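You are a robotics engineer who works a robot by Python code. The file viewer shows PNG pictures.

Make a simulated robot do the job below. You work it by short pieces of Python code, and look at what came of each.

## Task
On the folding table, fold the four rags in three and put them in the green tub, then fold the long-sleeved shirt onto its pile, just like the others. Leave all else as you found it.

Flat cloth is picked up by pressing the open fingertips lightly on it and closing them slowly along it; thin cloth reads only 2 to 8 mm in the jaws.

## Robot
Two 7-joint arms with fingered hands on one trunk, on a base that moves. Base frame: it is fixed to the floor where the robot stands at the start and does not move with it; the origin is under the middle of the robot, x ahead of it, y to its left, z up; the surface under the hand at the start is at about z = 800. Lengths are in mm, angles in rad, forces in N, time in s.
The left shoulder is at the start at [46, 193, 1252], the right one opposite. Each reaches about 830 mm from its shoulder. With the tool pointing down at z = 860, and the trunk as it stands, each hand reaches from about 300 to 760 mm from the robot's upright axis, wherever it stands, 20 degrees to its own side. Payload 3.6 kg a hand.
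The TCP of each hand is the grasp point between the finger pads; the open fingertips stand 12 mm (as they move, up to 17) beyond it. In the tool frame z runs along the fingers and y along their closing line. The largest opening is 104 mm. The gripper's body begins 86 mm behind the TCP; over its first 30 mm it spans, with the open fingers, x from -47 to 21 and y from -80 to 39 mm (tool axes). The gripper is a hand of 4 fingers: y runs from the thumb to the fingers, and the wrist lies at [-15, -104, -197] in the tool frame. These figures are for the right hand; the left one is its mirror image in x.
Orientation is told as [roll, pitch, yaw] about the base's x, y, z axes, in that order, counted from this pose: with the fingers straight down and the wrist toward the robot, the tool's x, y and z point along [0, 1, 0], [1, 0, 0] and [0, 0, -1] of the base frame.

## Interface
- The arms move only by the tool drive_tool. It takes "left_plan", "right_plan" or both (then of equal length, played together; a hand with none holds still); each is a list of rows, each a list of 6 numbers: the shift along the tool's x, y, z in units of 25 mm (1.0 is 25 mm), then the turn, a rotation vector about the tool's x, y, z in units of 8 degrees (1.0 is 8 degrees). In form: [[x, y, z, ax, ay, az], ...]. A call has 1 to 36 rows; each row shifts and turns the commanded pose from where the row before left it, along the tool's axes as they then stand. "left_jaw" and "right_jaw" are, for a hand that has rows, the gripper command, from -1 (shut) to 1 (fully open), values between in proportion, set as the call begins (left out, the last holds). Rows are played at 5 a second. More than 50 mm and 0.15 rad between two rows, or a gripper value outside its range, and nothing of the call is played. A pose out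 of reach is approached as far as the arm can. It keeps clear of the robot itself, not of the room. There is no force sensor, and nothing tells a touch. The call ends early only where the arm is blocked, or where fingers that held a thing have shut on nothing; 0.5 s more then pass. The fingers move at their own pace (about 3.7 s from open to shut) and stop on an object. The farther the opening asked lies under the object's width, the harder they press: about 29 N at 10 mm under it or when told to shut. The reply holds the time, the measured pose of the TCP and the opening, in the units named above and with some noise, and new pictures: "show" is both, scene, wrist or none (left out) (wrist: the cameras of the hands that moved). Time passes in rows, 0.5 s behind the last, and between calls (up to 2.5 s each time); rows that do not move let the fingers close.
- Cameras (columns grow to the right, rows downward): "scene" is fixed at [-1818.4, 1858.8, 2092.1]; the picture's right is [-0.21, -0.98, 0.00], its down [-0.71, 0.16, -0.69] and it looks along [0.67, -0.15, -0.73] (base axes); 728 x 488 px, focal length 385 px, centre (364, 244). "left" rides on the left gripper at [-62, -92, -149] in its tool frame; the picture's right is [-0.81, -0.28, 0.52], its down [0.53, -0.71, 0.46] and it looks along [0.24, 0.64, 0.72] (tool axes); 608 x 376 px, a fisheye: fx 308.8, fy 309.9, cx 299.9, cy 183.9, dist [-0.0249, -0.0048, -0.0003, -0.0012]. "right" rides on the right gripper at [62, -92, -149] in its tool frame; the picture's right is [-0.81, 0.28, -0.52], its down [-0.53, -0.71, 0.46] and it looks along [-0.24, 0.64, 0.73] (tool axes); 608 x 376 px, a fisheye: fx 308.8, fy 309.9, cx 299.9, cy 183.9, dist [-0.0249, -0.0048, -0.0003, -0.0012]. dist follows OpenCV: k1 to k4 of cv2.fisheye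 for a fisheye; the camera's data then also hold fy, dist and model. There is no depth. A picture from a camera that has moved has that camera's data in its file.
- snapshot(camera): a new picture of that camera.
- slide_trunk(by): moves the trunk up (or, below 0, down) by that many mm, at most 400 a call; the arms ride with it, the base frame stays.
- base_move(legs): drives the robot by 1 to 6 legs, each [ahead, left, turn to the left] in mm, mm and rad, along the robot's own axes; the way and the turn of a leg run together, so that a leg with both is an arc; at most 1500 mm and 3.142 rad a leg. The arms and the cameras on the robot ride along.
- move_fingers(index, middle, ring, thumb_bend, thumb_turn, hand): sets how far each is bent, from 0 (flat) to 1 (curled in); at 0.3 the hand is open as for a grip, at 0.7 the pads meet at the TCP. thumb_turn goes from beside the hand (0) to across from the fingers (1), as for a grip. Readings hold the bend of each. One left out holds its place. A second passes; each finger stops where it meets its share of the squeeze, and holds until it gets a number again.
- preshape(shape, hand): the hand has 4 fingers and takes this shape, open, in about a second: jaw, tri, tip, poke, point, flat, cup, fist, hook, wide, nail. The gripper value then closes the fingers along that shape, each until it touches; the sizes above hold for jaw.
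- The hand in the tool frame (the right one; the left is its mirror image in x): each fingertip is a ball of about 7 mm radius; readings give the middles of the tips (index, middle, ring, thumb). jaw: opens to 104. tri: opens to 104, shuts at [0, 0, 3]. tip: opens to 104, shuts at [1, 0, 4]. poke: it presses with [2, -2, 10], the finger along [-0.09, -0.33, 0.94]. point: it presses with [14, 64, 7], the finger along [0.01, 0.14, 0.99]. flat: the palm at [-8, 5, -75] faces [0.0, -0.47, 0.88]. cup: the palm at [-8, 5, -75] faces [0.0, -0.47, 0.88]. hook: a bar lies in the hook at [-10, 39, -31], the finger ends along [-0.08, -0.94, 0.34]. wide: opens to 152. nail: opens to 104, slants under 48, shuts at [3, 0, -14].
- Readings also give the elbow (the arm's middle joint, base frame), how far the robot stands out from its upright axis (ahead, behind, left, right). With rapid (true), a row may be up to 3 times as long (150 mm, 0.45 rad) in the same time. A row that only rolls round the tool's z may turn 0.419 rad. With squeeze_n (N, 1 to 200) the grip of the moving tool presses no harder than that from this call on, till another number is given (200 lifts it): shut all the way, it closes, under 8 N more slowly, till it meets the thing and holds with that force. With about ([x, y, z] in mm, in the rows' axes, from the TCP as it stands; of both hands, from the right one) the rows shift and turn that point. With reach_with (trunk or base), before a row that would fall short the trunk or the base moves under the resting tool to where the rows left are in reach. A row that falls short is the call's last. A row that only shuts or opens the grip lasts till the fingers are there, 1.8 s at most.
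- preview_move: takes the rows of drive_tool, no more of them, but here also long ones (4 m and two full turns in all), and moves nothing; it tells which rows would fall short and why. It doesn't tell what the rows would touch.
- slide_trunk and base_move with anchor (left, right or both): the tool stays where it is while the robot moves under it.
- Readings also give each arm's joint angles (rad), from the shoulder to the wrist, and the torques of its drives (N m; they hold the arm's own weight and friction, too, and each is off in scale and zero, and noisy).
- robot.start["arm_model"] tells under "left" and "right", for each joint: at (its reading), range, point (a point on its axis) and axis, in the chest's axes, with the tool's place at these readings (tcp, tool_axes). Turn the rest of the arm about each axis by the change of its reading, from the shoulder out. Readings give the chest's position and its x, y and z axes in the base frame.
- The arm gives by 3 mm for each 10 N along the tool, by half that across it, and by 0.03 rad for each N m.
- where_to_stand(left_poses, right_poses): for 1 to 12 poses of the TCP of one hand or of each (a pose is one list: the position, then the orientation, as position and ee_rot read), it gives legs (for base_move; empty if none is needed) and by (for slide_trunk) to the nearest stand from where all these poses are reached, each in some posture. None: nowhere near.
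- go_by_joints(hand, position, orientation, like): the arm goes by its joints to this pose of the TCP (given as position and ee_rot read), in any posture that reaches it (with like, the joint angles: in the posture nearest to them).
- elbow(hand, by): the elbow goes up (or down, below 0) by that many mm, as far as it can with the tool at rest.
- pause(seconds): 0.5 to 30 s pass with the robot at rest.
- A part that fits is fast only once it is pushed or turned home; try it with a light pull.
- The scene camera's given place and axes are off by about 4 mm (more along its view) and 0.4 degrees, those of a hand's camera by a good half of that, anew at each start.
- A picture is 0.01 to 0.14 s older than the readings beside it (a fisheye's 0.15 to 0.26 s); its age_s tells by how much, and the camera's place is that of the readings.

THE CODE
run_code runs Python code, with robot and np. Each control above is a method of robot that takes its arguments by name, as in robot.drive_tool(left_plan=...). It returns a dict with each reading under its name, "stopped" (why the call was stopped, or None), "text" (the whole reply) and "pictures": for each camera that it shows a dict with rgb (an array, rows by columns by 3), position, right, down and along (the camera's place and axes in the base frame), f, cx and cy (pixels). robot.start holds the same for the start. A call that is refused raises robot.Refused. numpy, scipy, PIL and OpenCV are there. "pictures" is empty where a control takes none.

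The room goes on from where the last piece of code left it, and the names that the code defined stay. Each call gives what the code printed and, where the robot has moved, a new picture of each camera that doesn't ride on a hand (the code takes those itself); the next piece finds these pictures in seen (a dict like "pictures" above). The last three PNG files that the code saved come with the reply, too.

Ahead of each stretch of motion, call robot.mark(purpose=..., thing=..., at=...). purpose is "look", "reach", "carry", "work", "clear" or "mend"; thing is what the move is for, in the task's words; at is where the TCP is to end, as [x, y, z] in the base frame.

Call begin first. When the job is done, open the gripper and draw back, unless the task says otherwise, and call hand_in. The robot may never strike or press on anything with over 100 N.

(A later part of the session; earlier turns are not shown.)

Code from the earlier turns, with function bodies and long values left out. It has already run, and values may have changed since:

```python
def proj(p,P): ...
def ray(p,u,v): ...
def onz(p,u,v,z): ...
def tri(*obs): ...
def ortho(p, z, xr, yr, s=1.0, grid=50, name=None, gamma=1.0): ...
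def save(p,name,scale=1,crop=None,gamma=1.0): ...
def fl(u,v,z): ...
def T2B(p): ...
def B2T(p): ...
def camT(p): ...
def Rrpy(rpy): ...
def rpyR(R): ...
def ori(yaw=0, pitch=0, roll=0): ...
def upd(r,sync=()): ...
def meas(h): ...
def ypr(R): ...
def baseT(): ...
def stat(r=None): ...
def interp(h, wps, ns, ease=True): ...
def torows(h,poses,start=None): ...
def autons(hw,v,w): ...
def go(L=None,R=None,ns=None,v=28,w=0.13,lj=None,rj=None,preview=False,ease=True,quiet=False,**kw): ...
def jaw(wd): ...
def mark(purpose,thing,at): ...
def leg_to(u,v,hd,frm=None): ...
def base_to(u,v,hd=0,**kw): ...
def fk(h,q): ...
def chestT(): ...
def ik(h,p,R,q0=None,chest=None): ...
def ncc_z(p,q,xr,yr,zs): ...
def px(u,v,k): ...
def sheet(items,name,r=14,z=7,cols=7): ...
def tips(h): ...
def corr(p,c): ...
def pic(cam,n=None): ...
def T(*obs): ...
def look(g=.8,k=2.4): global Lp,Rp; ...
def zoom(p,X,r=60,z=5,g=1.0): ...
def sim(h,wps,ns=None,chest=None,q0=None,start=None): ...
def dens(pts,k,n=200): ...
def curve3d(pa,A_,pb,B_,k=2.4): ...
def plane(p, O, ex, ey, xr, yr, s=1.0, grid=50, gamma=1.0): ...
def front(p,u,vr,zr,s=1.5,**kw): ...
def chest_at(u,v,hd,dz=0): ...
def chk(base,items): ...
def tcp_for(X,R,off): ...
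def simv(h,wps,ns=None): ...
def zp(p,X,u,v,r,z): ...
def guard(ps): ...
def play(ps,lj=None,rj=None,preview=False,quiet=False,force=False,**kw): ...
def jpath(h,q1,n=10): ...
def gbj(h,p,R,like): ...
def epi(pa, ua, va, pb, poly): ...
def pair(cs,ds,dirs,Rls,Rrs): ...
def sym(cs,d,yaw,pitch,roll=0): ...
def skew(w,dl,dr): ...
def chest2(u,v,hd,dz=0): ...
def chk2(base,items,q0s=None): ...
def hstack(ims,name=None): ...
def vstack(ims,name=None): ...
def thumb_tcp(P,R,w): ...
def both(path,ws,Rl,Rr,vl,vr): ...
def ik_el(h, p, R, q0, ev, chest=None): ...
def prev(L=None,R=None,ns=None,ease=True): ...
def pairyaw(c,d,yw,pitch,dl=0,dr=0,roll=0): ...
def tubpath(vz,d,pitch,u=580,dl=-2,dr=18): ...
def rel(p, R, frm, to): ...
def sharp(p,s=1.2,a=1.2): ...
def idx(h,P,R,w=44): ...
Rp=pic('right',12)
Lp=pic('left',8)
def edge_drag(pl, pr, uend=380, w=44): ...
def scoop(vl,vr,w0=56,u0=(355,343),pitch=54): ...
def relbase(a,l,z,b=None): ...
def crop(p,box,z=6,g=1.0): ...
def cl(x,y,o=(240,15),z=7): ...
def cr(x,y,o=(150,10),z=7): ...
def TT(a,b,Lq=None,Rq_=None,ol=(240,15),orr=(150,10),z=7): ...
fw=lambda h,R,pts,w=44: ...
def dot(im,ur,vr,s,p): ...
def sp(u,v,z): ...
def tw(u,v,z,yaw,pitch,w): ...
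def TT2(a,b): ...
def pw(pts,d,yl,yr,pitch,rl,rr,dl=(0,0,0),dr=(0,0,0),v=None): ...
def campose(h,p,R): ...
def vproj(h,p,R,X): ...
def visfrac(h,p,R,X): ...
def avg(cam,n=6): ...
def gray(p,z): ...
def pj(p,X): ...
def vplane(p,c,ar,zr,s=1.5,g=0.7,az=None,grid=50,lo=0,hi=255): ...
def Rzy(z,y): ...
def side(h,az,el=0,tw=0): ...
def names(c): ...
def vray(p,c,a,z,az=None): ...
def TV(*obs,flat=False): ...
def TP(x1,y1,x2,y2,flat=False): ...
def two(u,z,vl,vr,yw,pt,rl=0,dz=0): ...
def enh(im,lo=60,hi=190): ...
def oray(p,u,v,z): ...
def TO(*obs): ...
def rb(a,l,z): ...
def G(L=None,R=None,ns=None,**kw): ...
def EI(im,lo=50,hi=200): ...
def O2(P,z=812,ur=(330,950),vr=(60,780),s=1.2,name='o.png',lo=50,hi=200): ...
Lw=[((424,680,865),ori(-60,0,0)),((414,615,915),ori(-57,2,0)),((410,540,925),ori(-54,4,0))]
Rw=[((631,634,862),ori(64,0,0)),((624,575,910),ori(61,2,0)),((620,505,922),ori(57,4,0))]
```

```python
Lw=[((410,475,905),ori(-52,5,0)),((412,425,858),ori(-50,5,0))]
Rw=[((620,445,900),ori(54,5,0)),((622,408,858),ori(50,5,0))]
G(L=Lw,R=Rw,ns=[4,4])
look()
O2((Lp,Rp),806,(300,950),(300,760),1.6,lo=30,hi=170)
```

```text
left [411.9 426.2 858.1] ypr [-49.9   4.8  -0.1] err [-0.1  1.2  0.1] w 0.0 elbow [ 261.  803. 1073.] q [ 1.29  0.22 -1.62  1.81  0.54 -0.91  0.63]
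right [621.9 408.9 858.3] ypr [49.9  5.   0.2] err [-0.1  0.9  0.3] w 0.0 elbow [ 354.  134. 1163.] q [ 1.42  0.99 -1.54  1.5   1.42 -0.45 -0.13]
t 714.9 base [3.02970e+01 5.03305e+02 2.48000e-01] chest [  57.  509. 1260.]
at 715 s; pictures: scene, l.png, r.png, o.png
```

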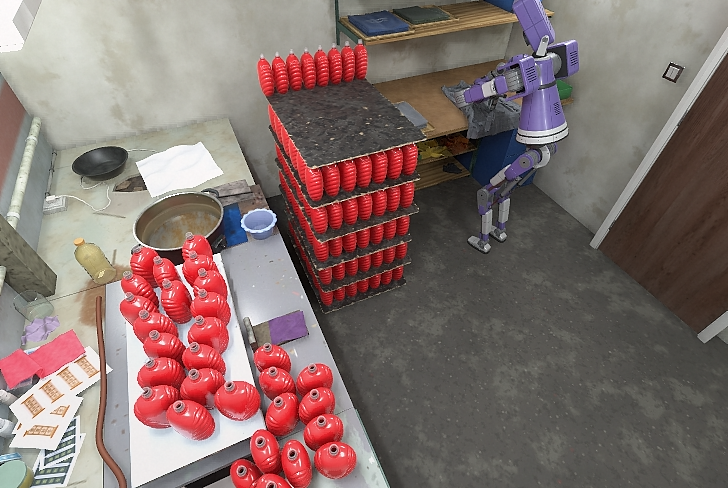

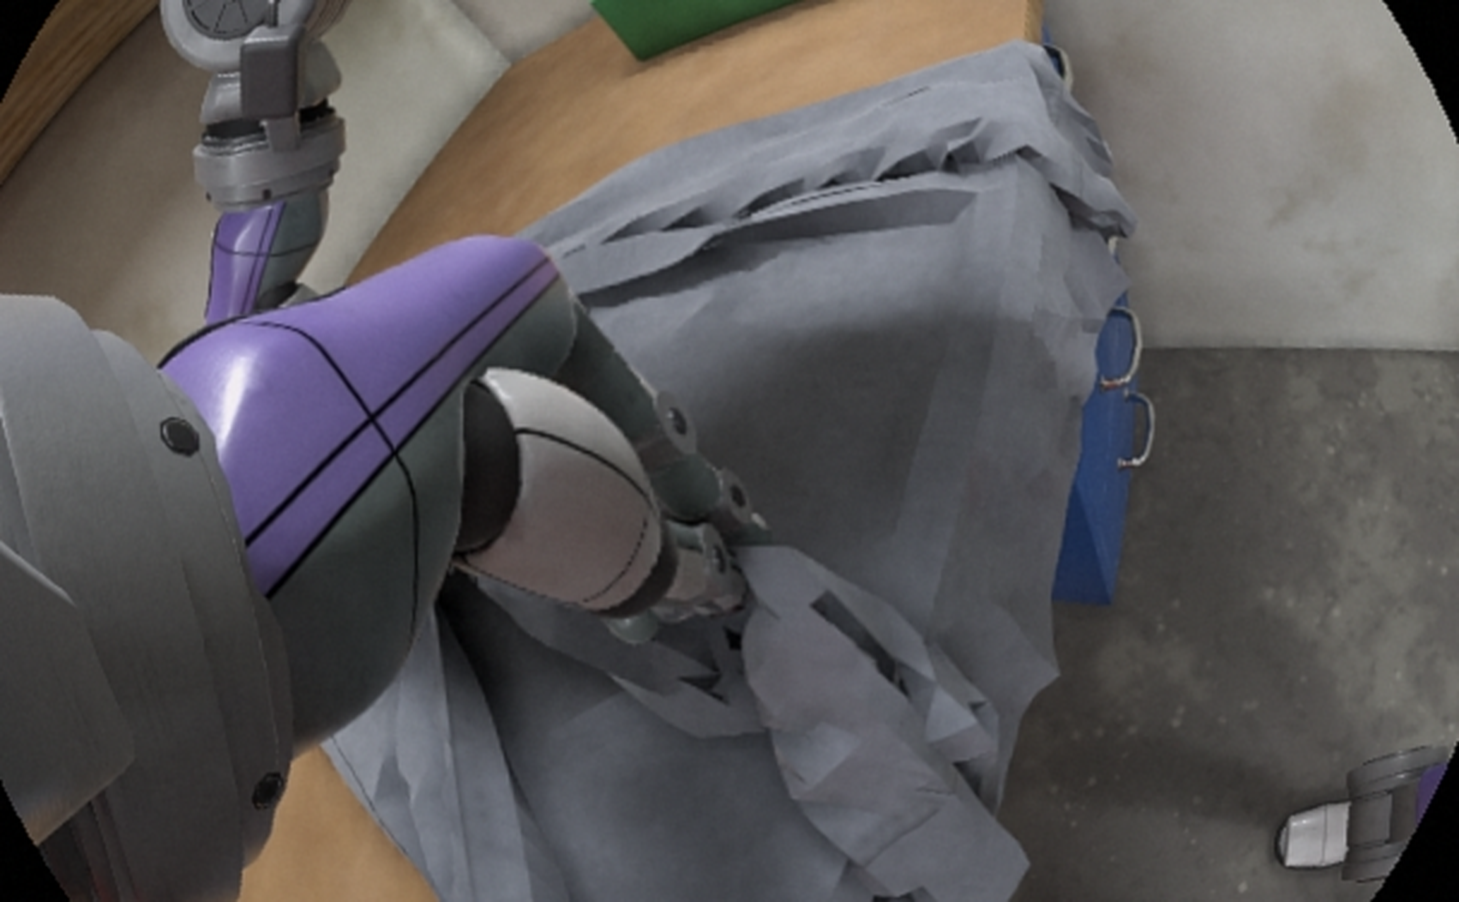

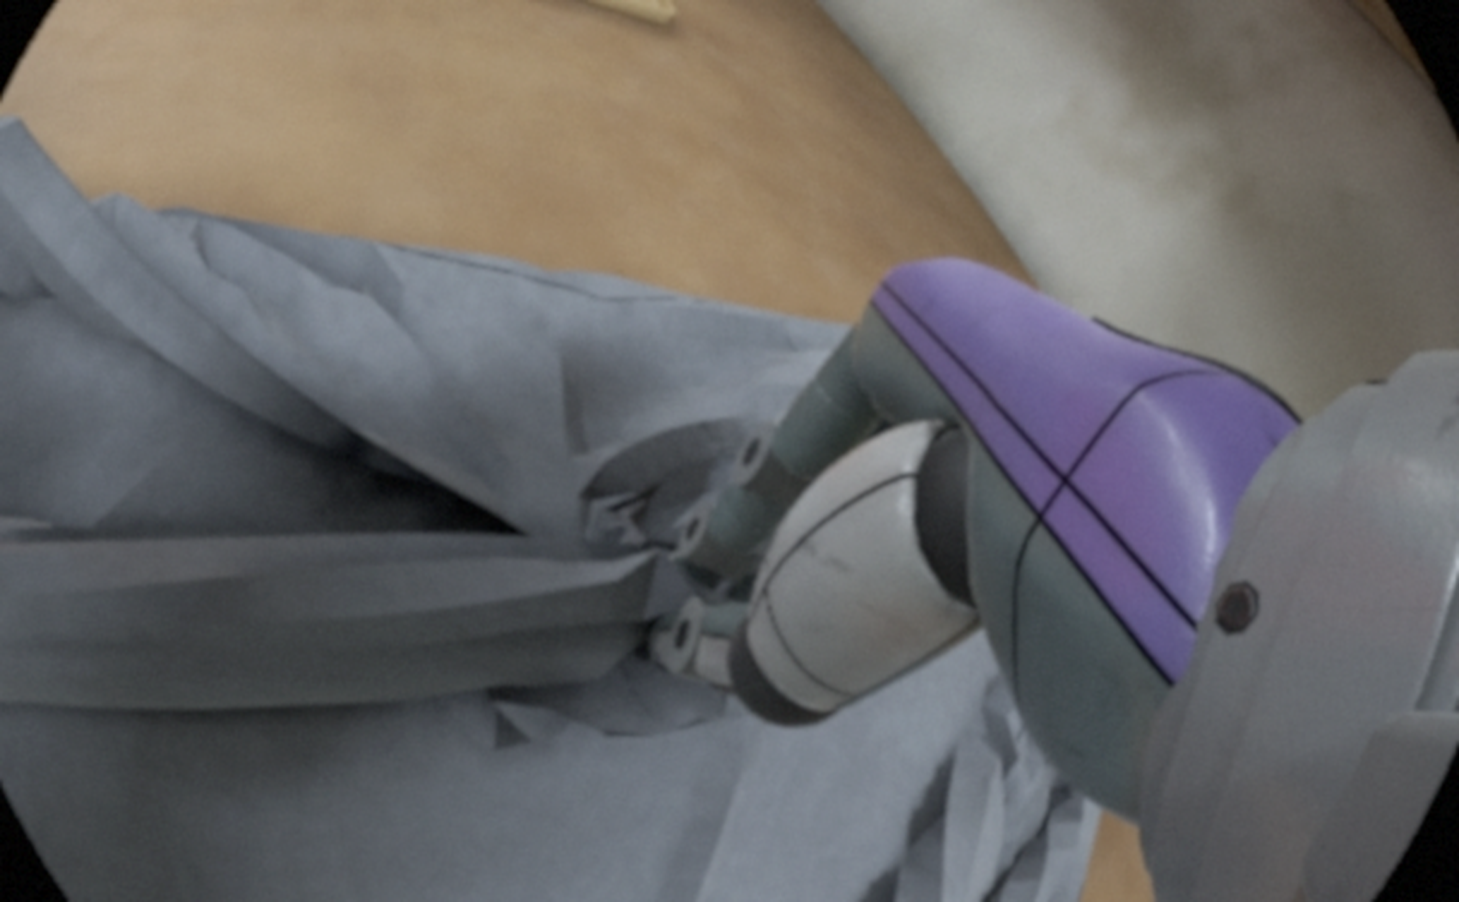

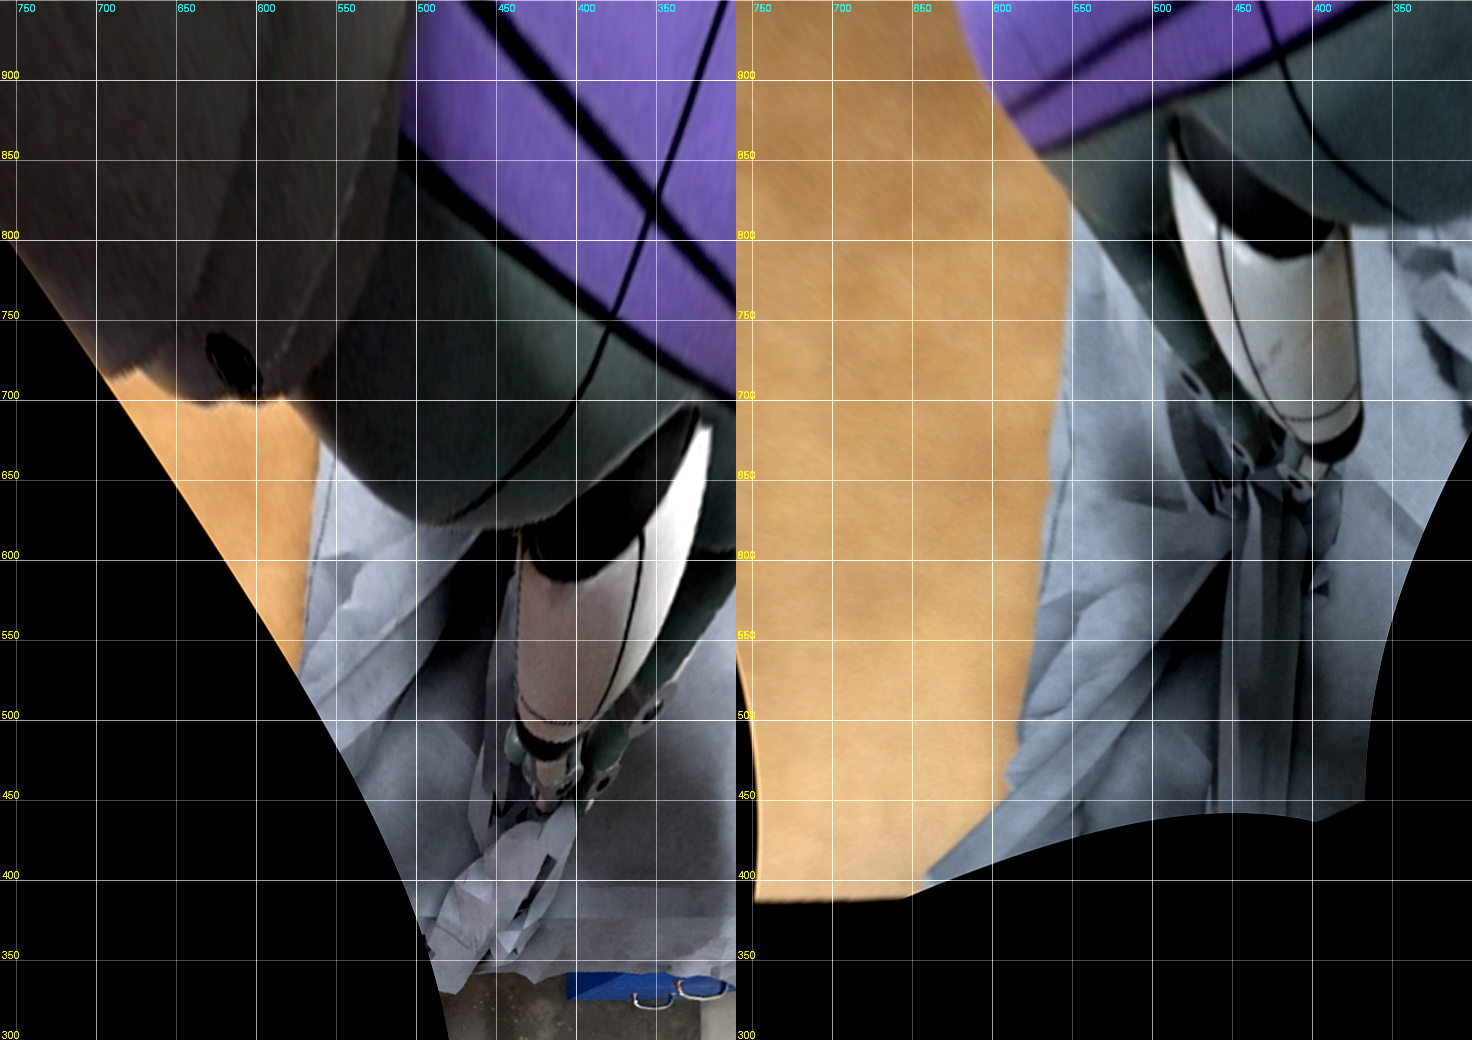

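```python
Lw=[((412,445,848),ori(-52,4,0)),((411,472,830),ori(-54,3,0))]
Rw=[((622,445,852),ori(52,4,0)),((621,492,836),ori(55,3,0))]
G(L=Lw,R=Rw,ns=[3,3])
look()
```

```text
left [411.  473.  829.9] ypr [-53.9   2.8  -0.2] err [ 0.   1.  -0.1] w 0.0 elbow [ 254.  838. 1085.] q [ 1.33  0.34 -1.69  1.79  0.65 -0.76  0.5 ]
right [621.1 492.7 836. ] ypr [54.9  3.  -0.1] err [ 0.1  0.7 -0. ] w 0.0 elbow [ 387.  195. 1142.] q [ 1.44  0.76 -1.58  1.38  1.32 -0.49 -0.05]
t 717.5 base [3.02970e+01 5.03305e+02 2.48000e-01] chest [  58.  509. 1259.]
at 718 s; pictures: scene, l.png, r.png
```

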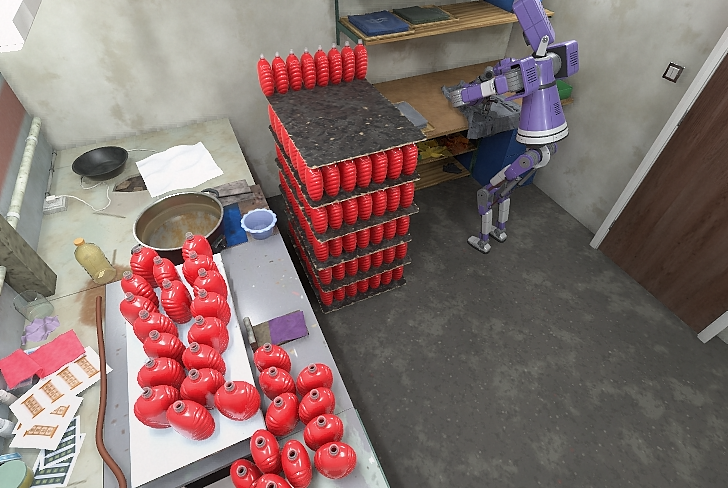

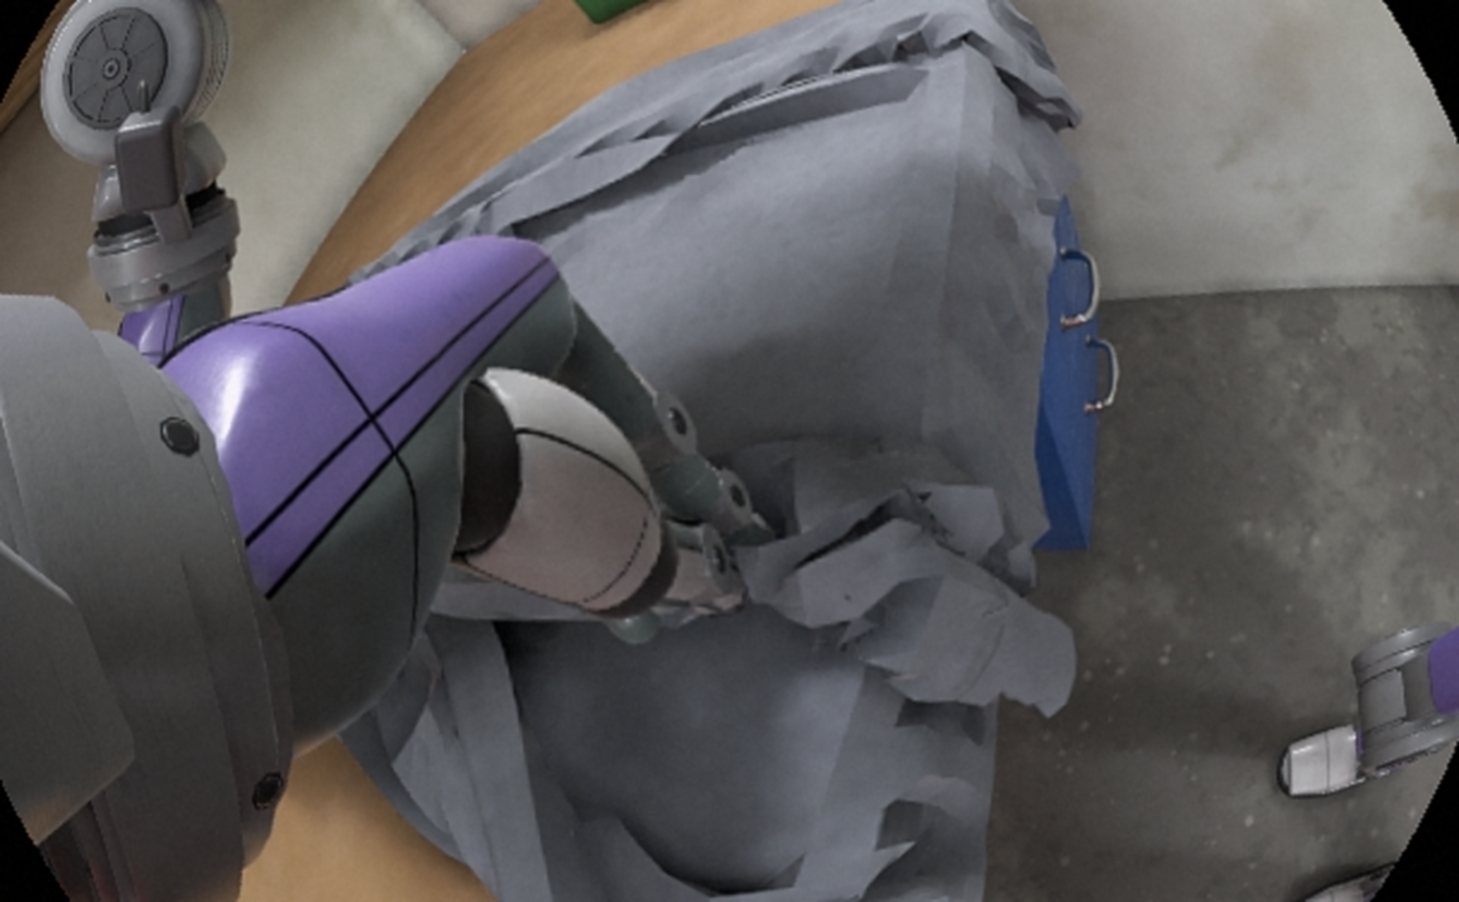

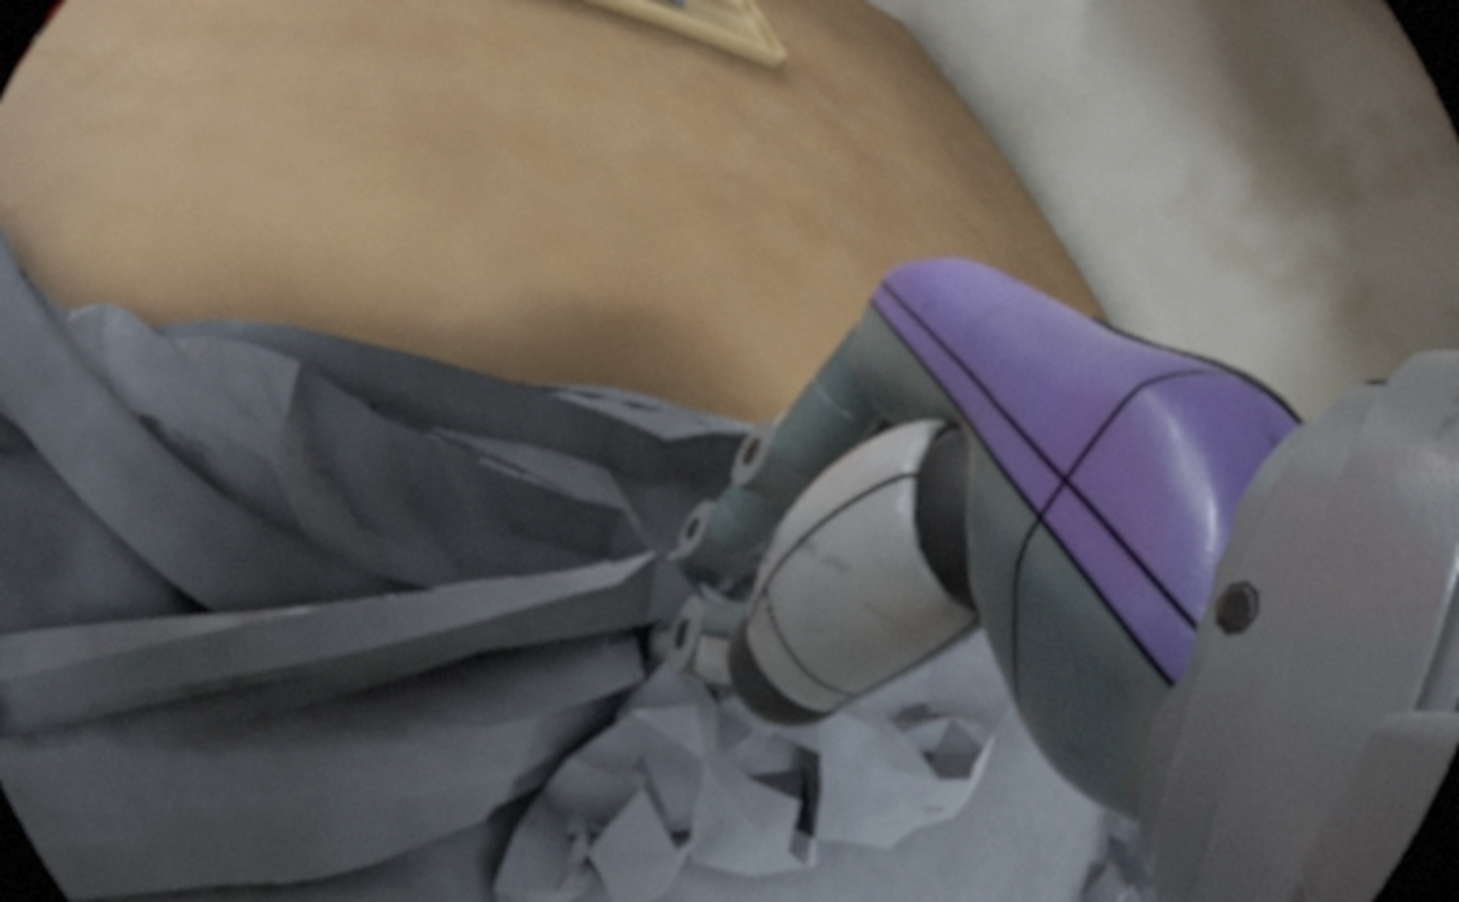

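```python
O2((Lp,Rp),812,(300,950),(300,760),1.6,lo=30,hi=170)
```

```text
at 718 s; pictures: o.png
```

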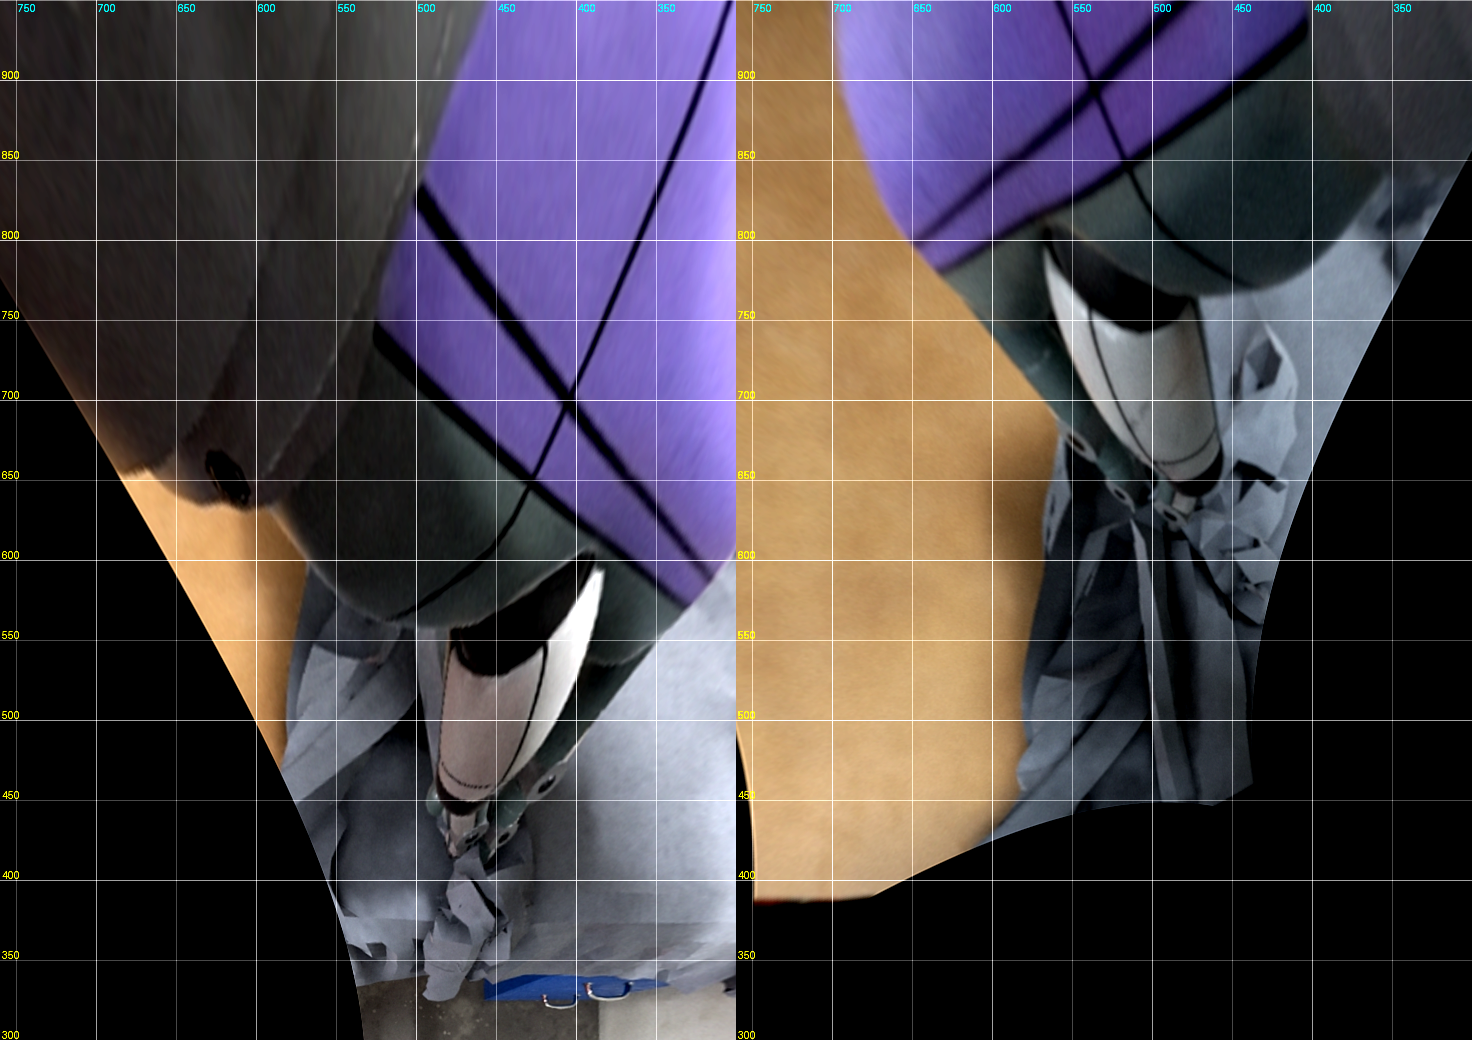

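```python
G(L=[((411,468,830),ori(-54,3,0)),((410,462,828),ori(-54,3,0))],R=[((622,460,850),ori(53,3,0)),((624,425,838),ori(51,4,0))],ns=[3,3])
look()
O2((Lp,Rp),812,(300,950),(300,760),1.6,lo=30,hi=170)
```

```text
left [410.7 463.1 828.1] ypr [-53.9   2.8  -0.1] err [0.7 1.1 0.1] w 0.0 elbow [ 255.  829. 1081.] q [ 1.32  0.31 -1.69  1.77  0.64 -0.78  0.51]
right [624.4 425.4 838.5] ypr [51.1  4.   0.2] err [0.4 0.4 0.5] w 0.0 elbow [ 364.  153. 1150.] q [ 1.4   0.92 -1.54  1.43  1.42 -0.45 -0.16]
t 719.6 base [3.02970e+01 5.03305e+02 2.50000e-01] chest [  58.  509. 1259.]
at 720 s; pictures: scene, l.png, r.png, o.png
```

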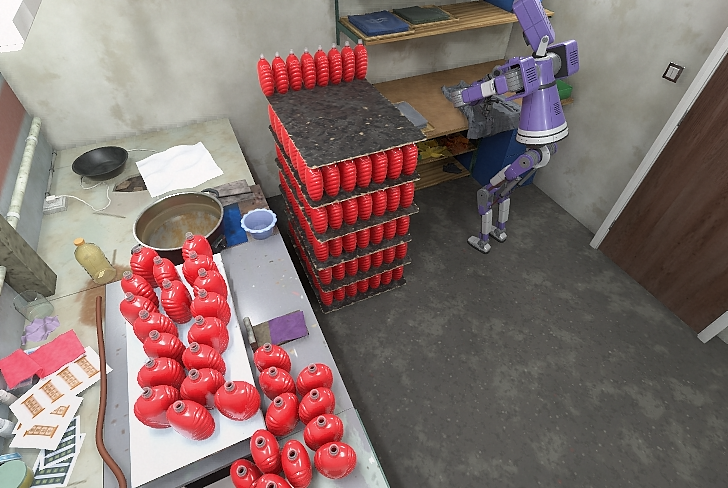

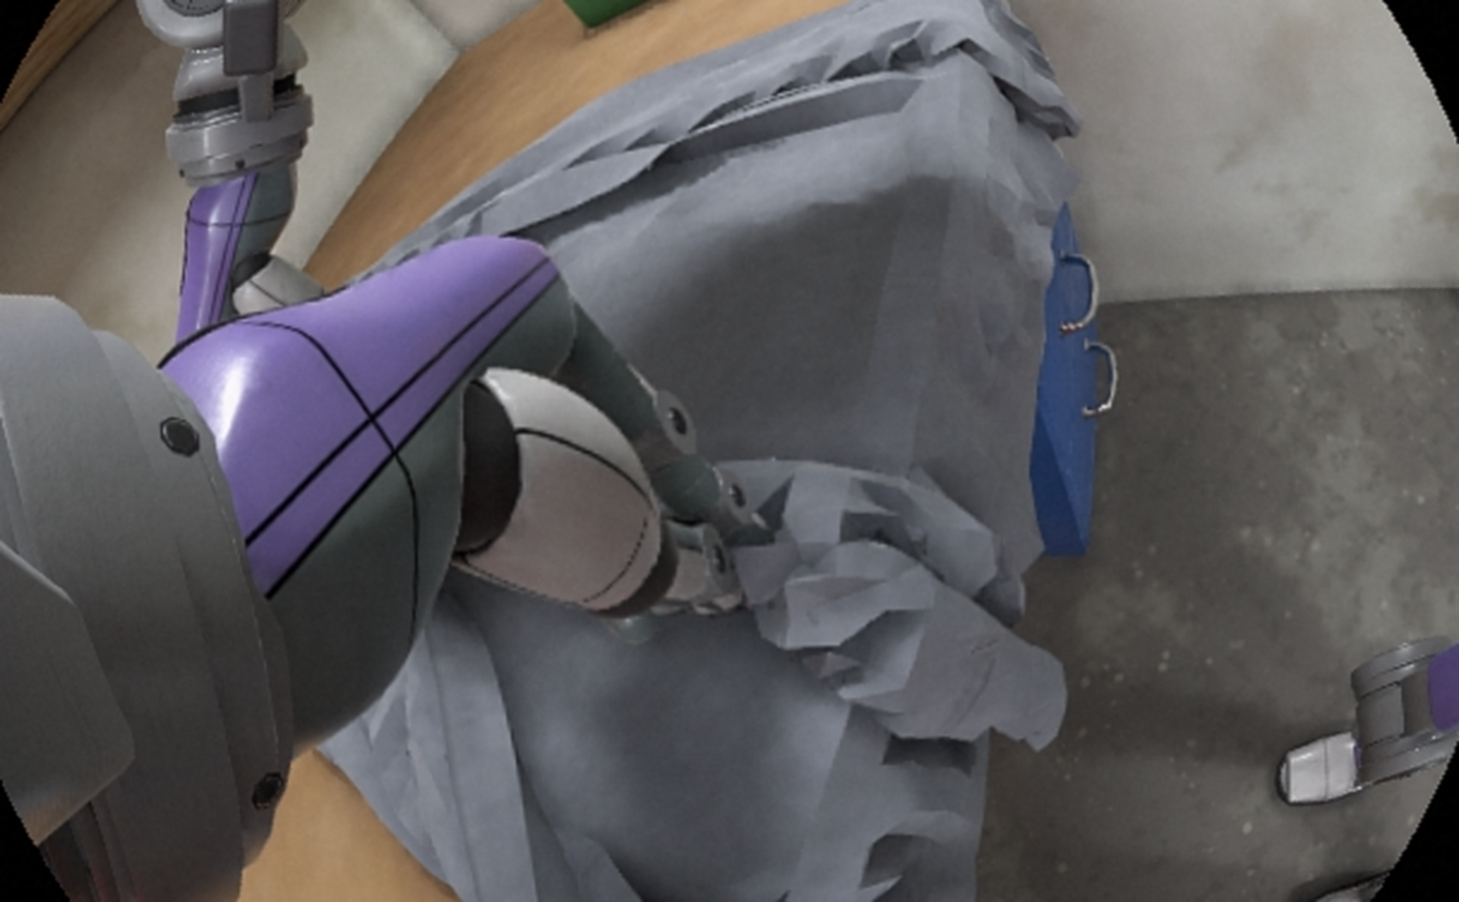

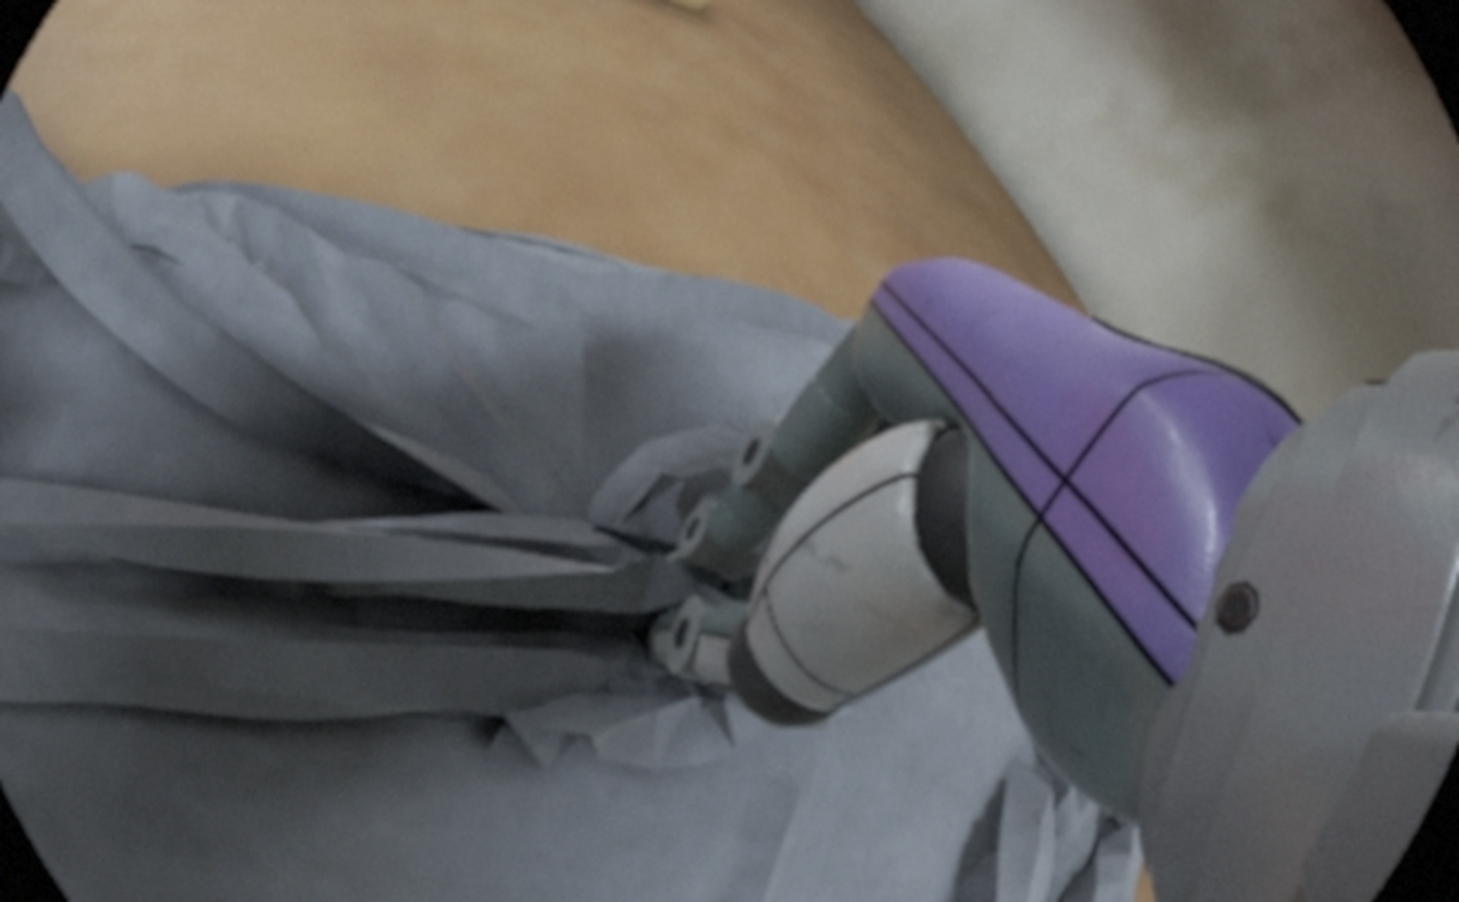

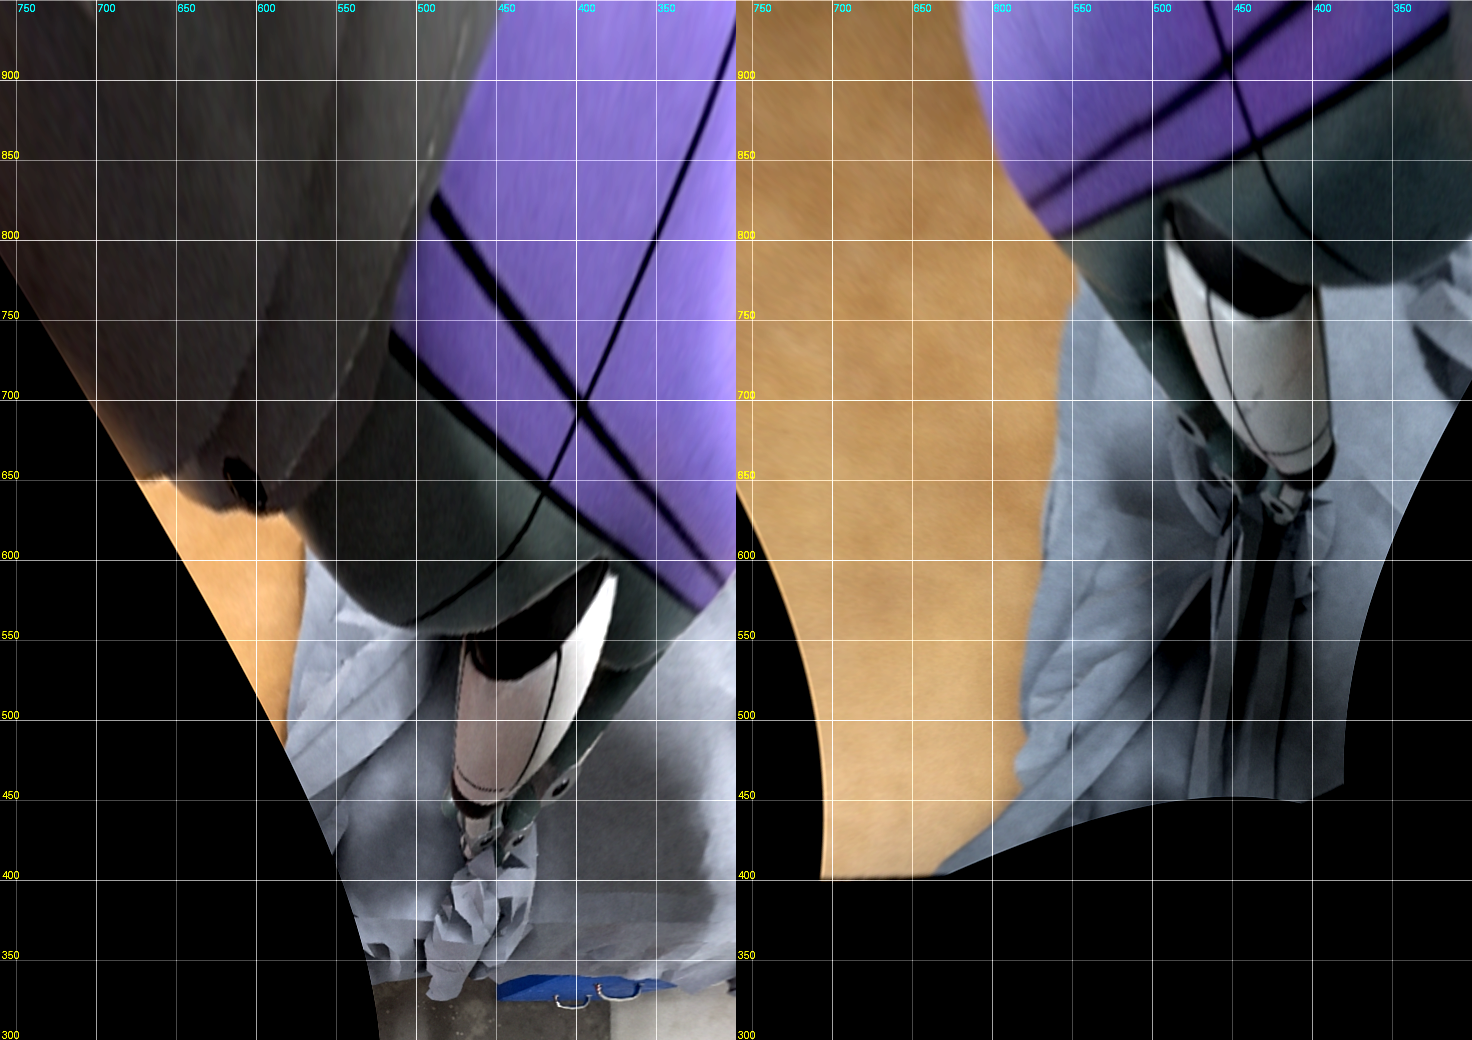

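```python
mark('clear','long-sleeved shirt',(470,680,1010))
G(L=[((410,462,828),ori(-54,3,0))],R=[((624,425,836),ori(51,4,0))],ns=[5],lj=jaw(34),rj=jaw(34),ease=False,quiet=True)
G(L=[((412,470,890),ori(-53,3,0)),((470,680,1020),ori(-38,2,6))],R=[((622,425,895),ori(52,4,0)),((545,440,1020),ori(60,2,-4))],ns=[4,9],lj=jaw(44),rj=jaw(44))
look()
O2((Lp,Rp),815,(300,950),(100,760),1.3,lo=40,hi=190)
```

```text
left [ 470.4  681.1 1019.7] ypr [-38.    1.8   5.8] err [ 0.4  1.1 -0.3] w 44.0 elbow [ 190.  964. 1211.] q [ 1.71  0.84 -1.47  2.07  1.12 -0.98  0.36]
right [ 545.6  441.1 1020.4] ypr [60.   2.1 -4.3] err [0.6 1.1 0.4] w 41.9 elbow [ 338.   99. 1225.] q [ 1.7   1.16 -1.45  2.03  1.33 -0.87  0.1 ]
t 725.2 base [3.02970e+01 5.03305e+02 2.48000e-01] chest [  58.  509. 1259.]
at 725 s; pictures: scene, l.png, r.png, o.png
```

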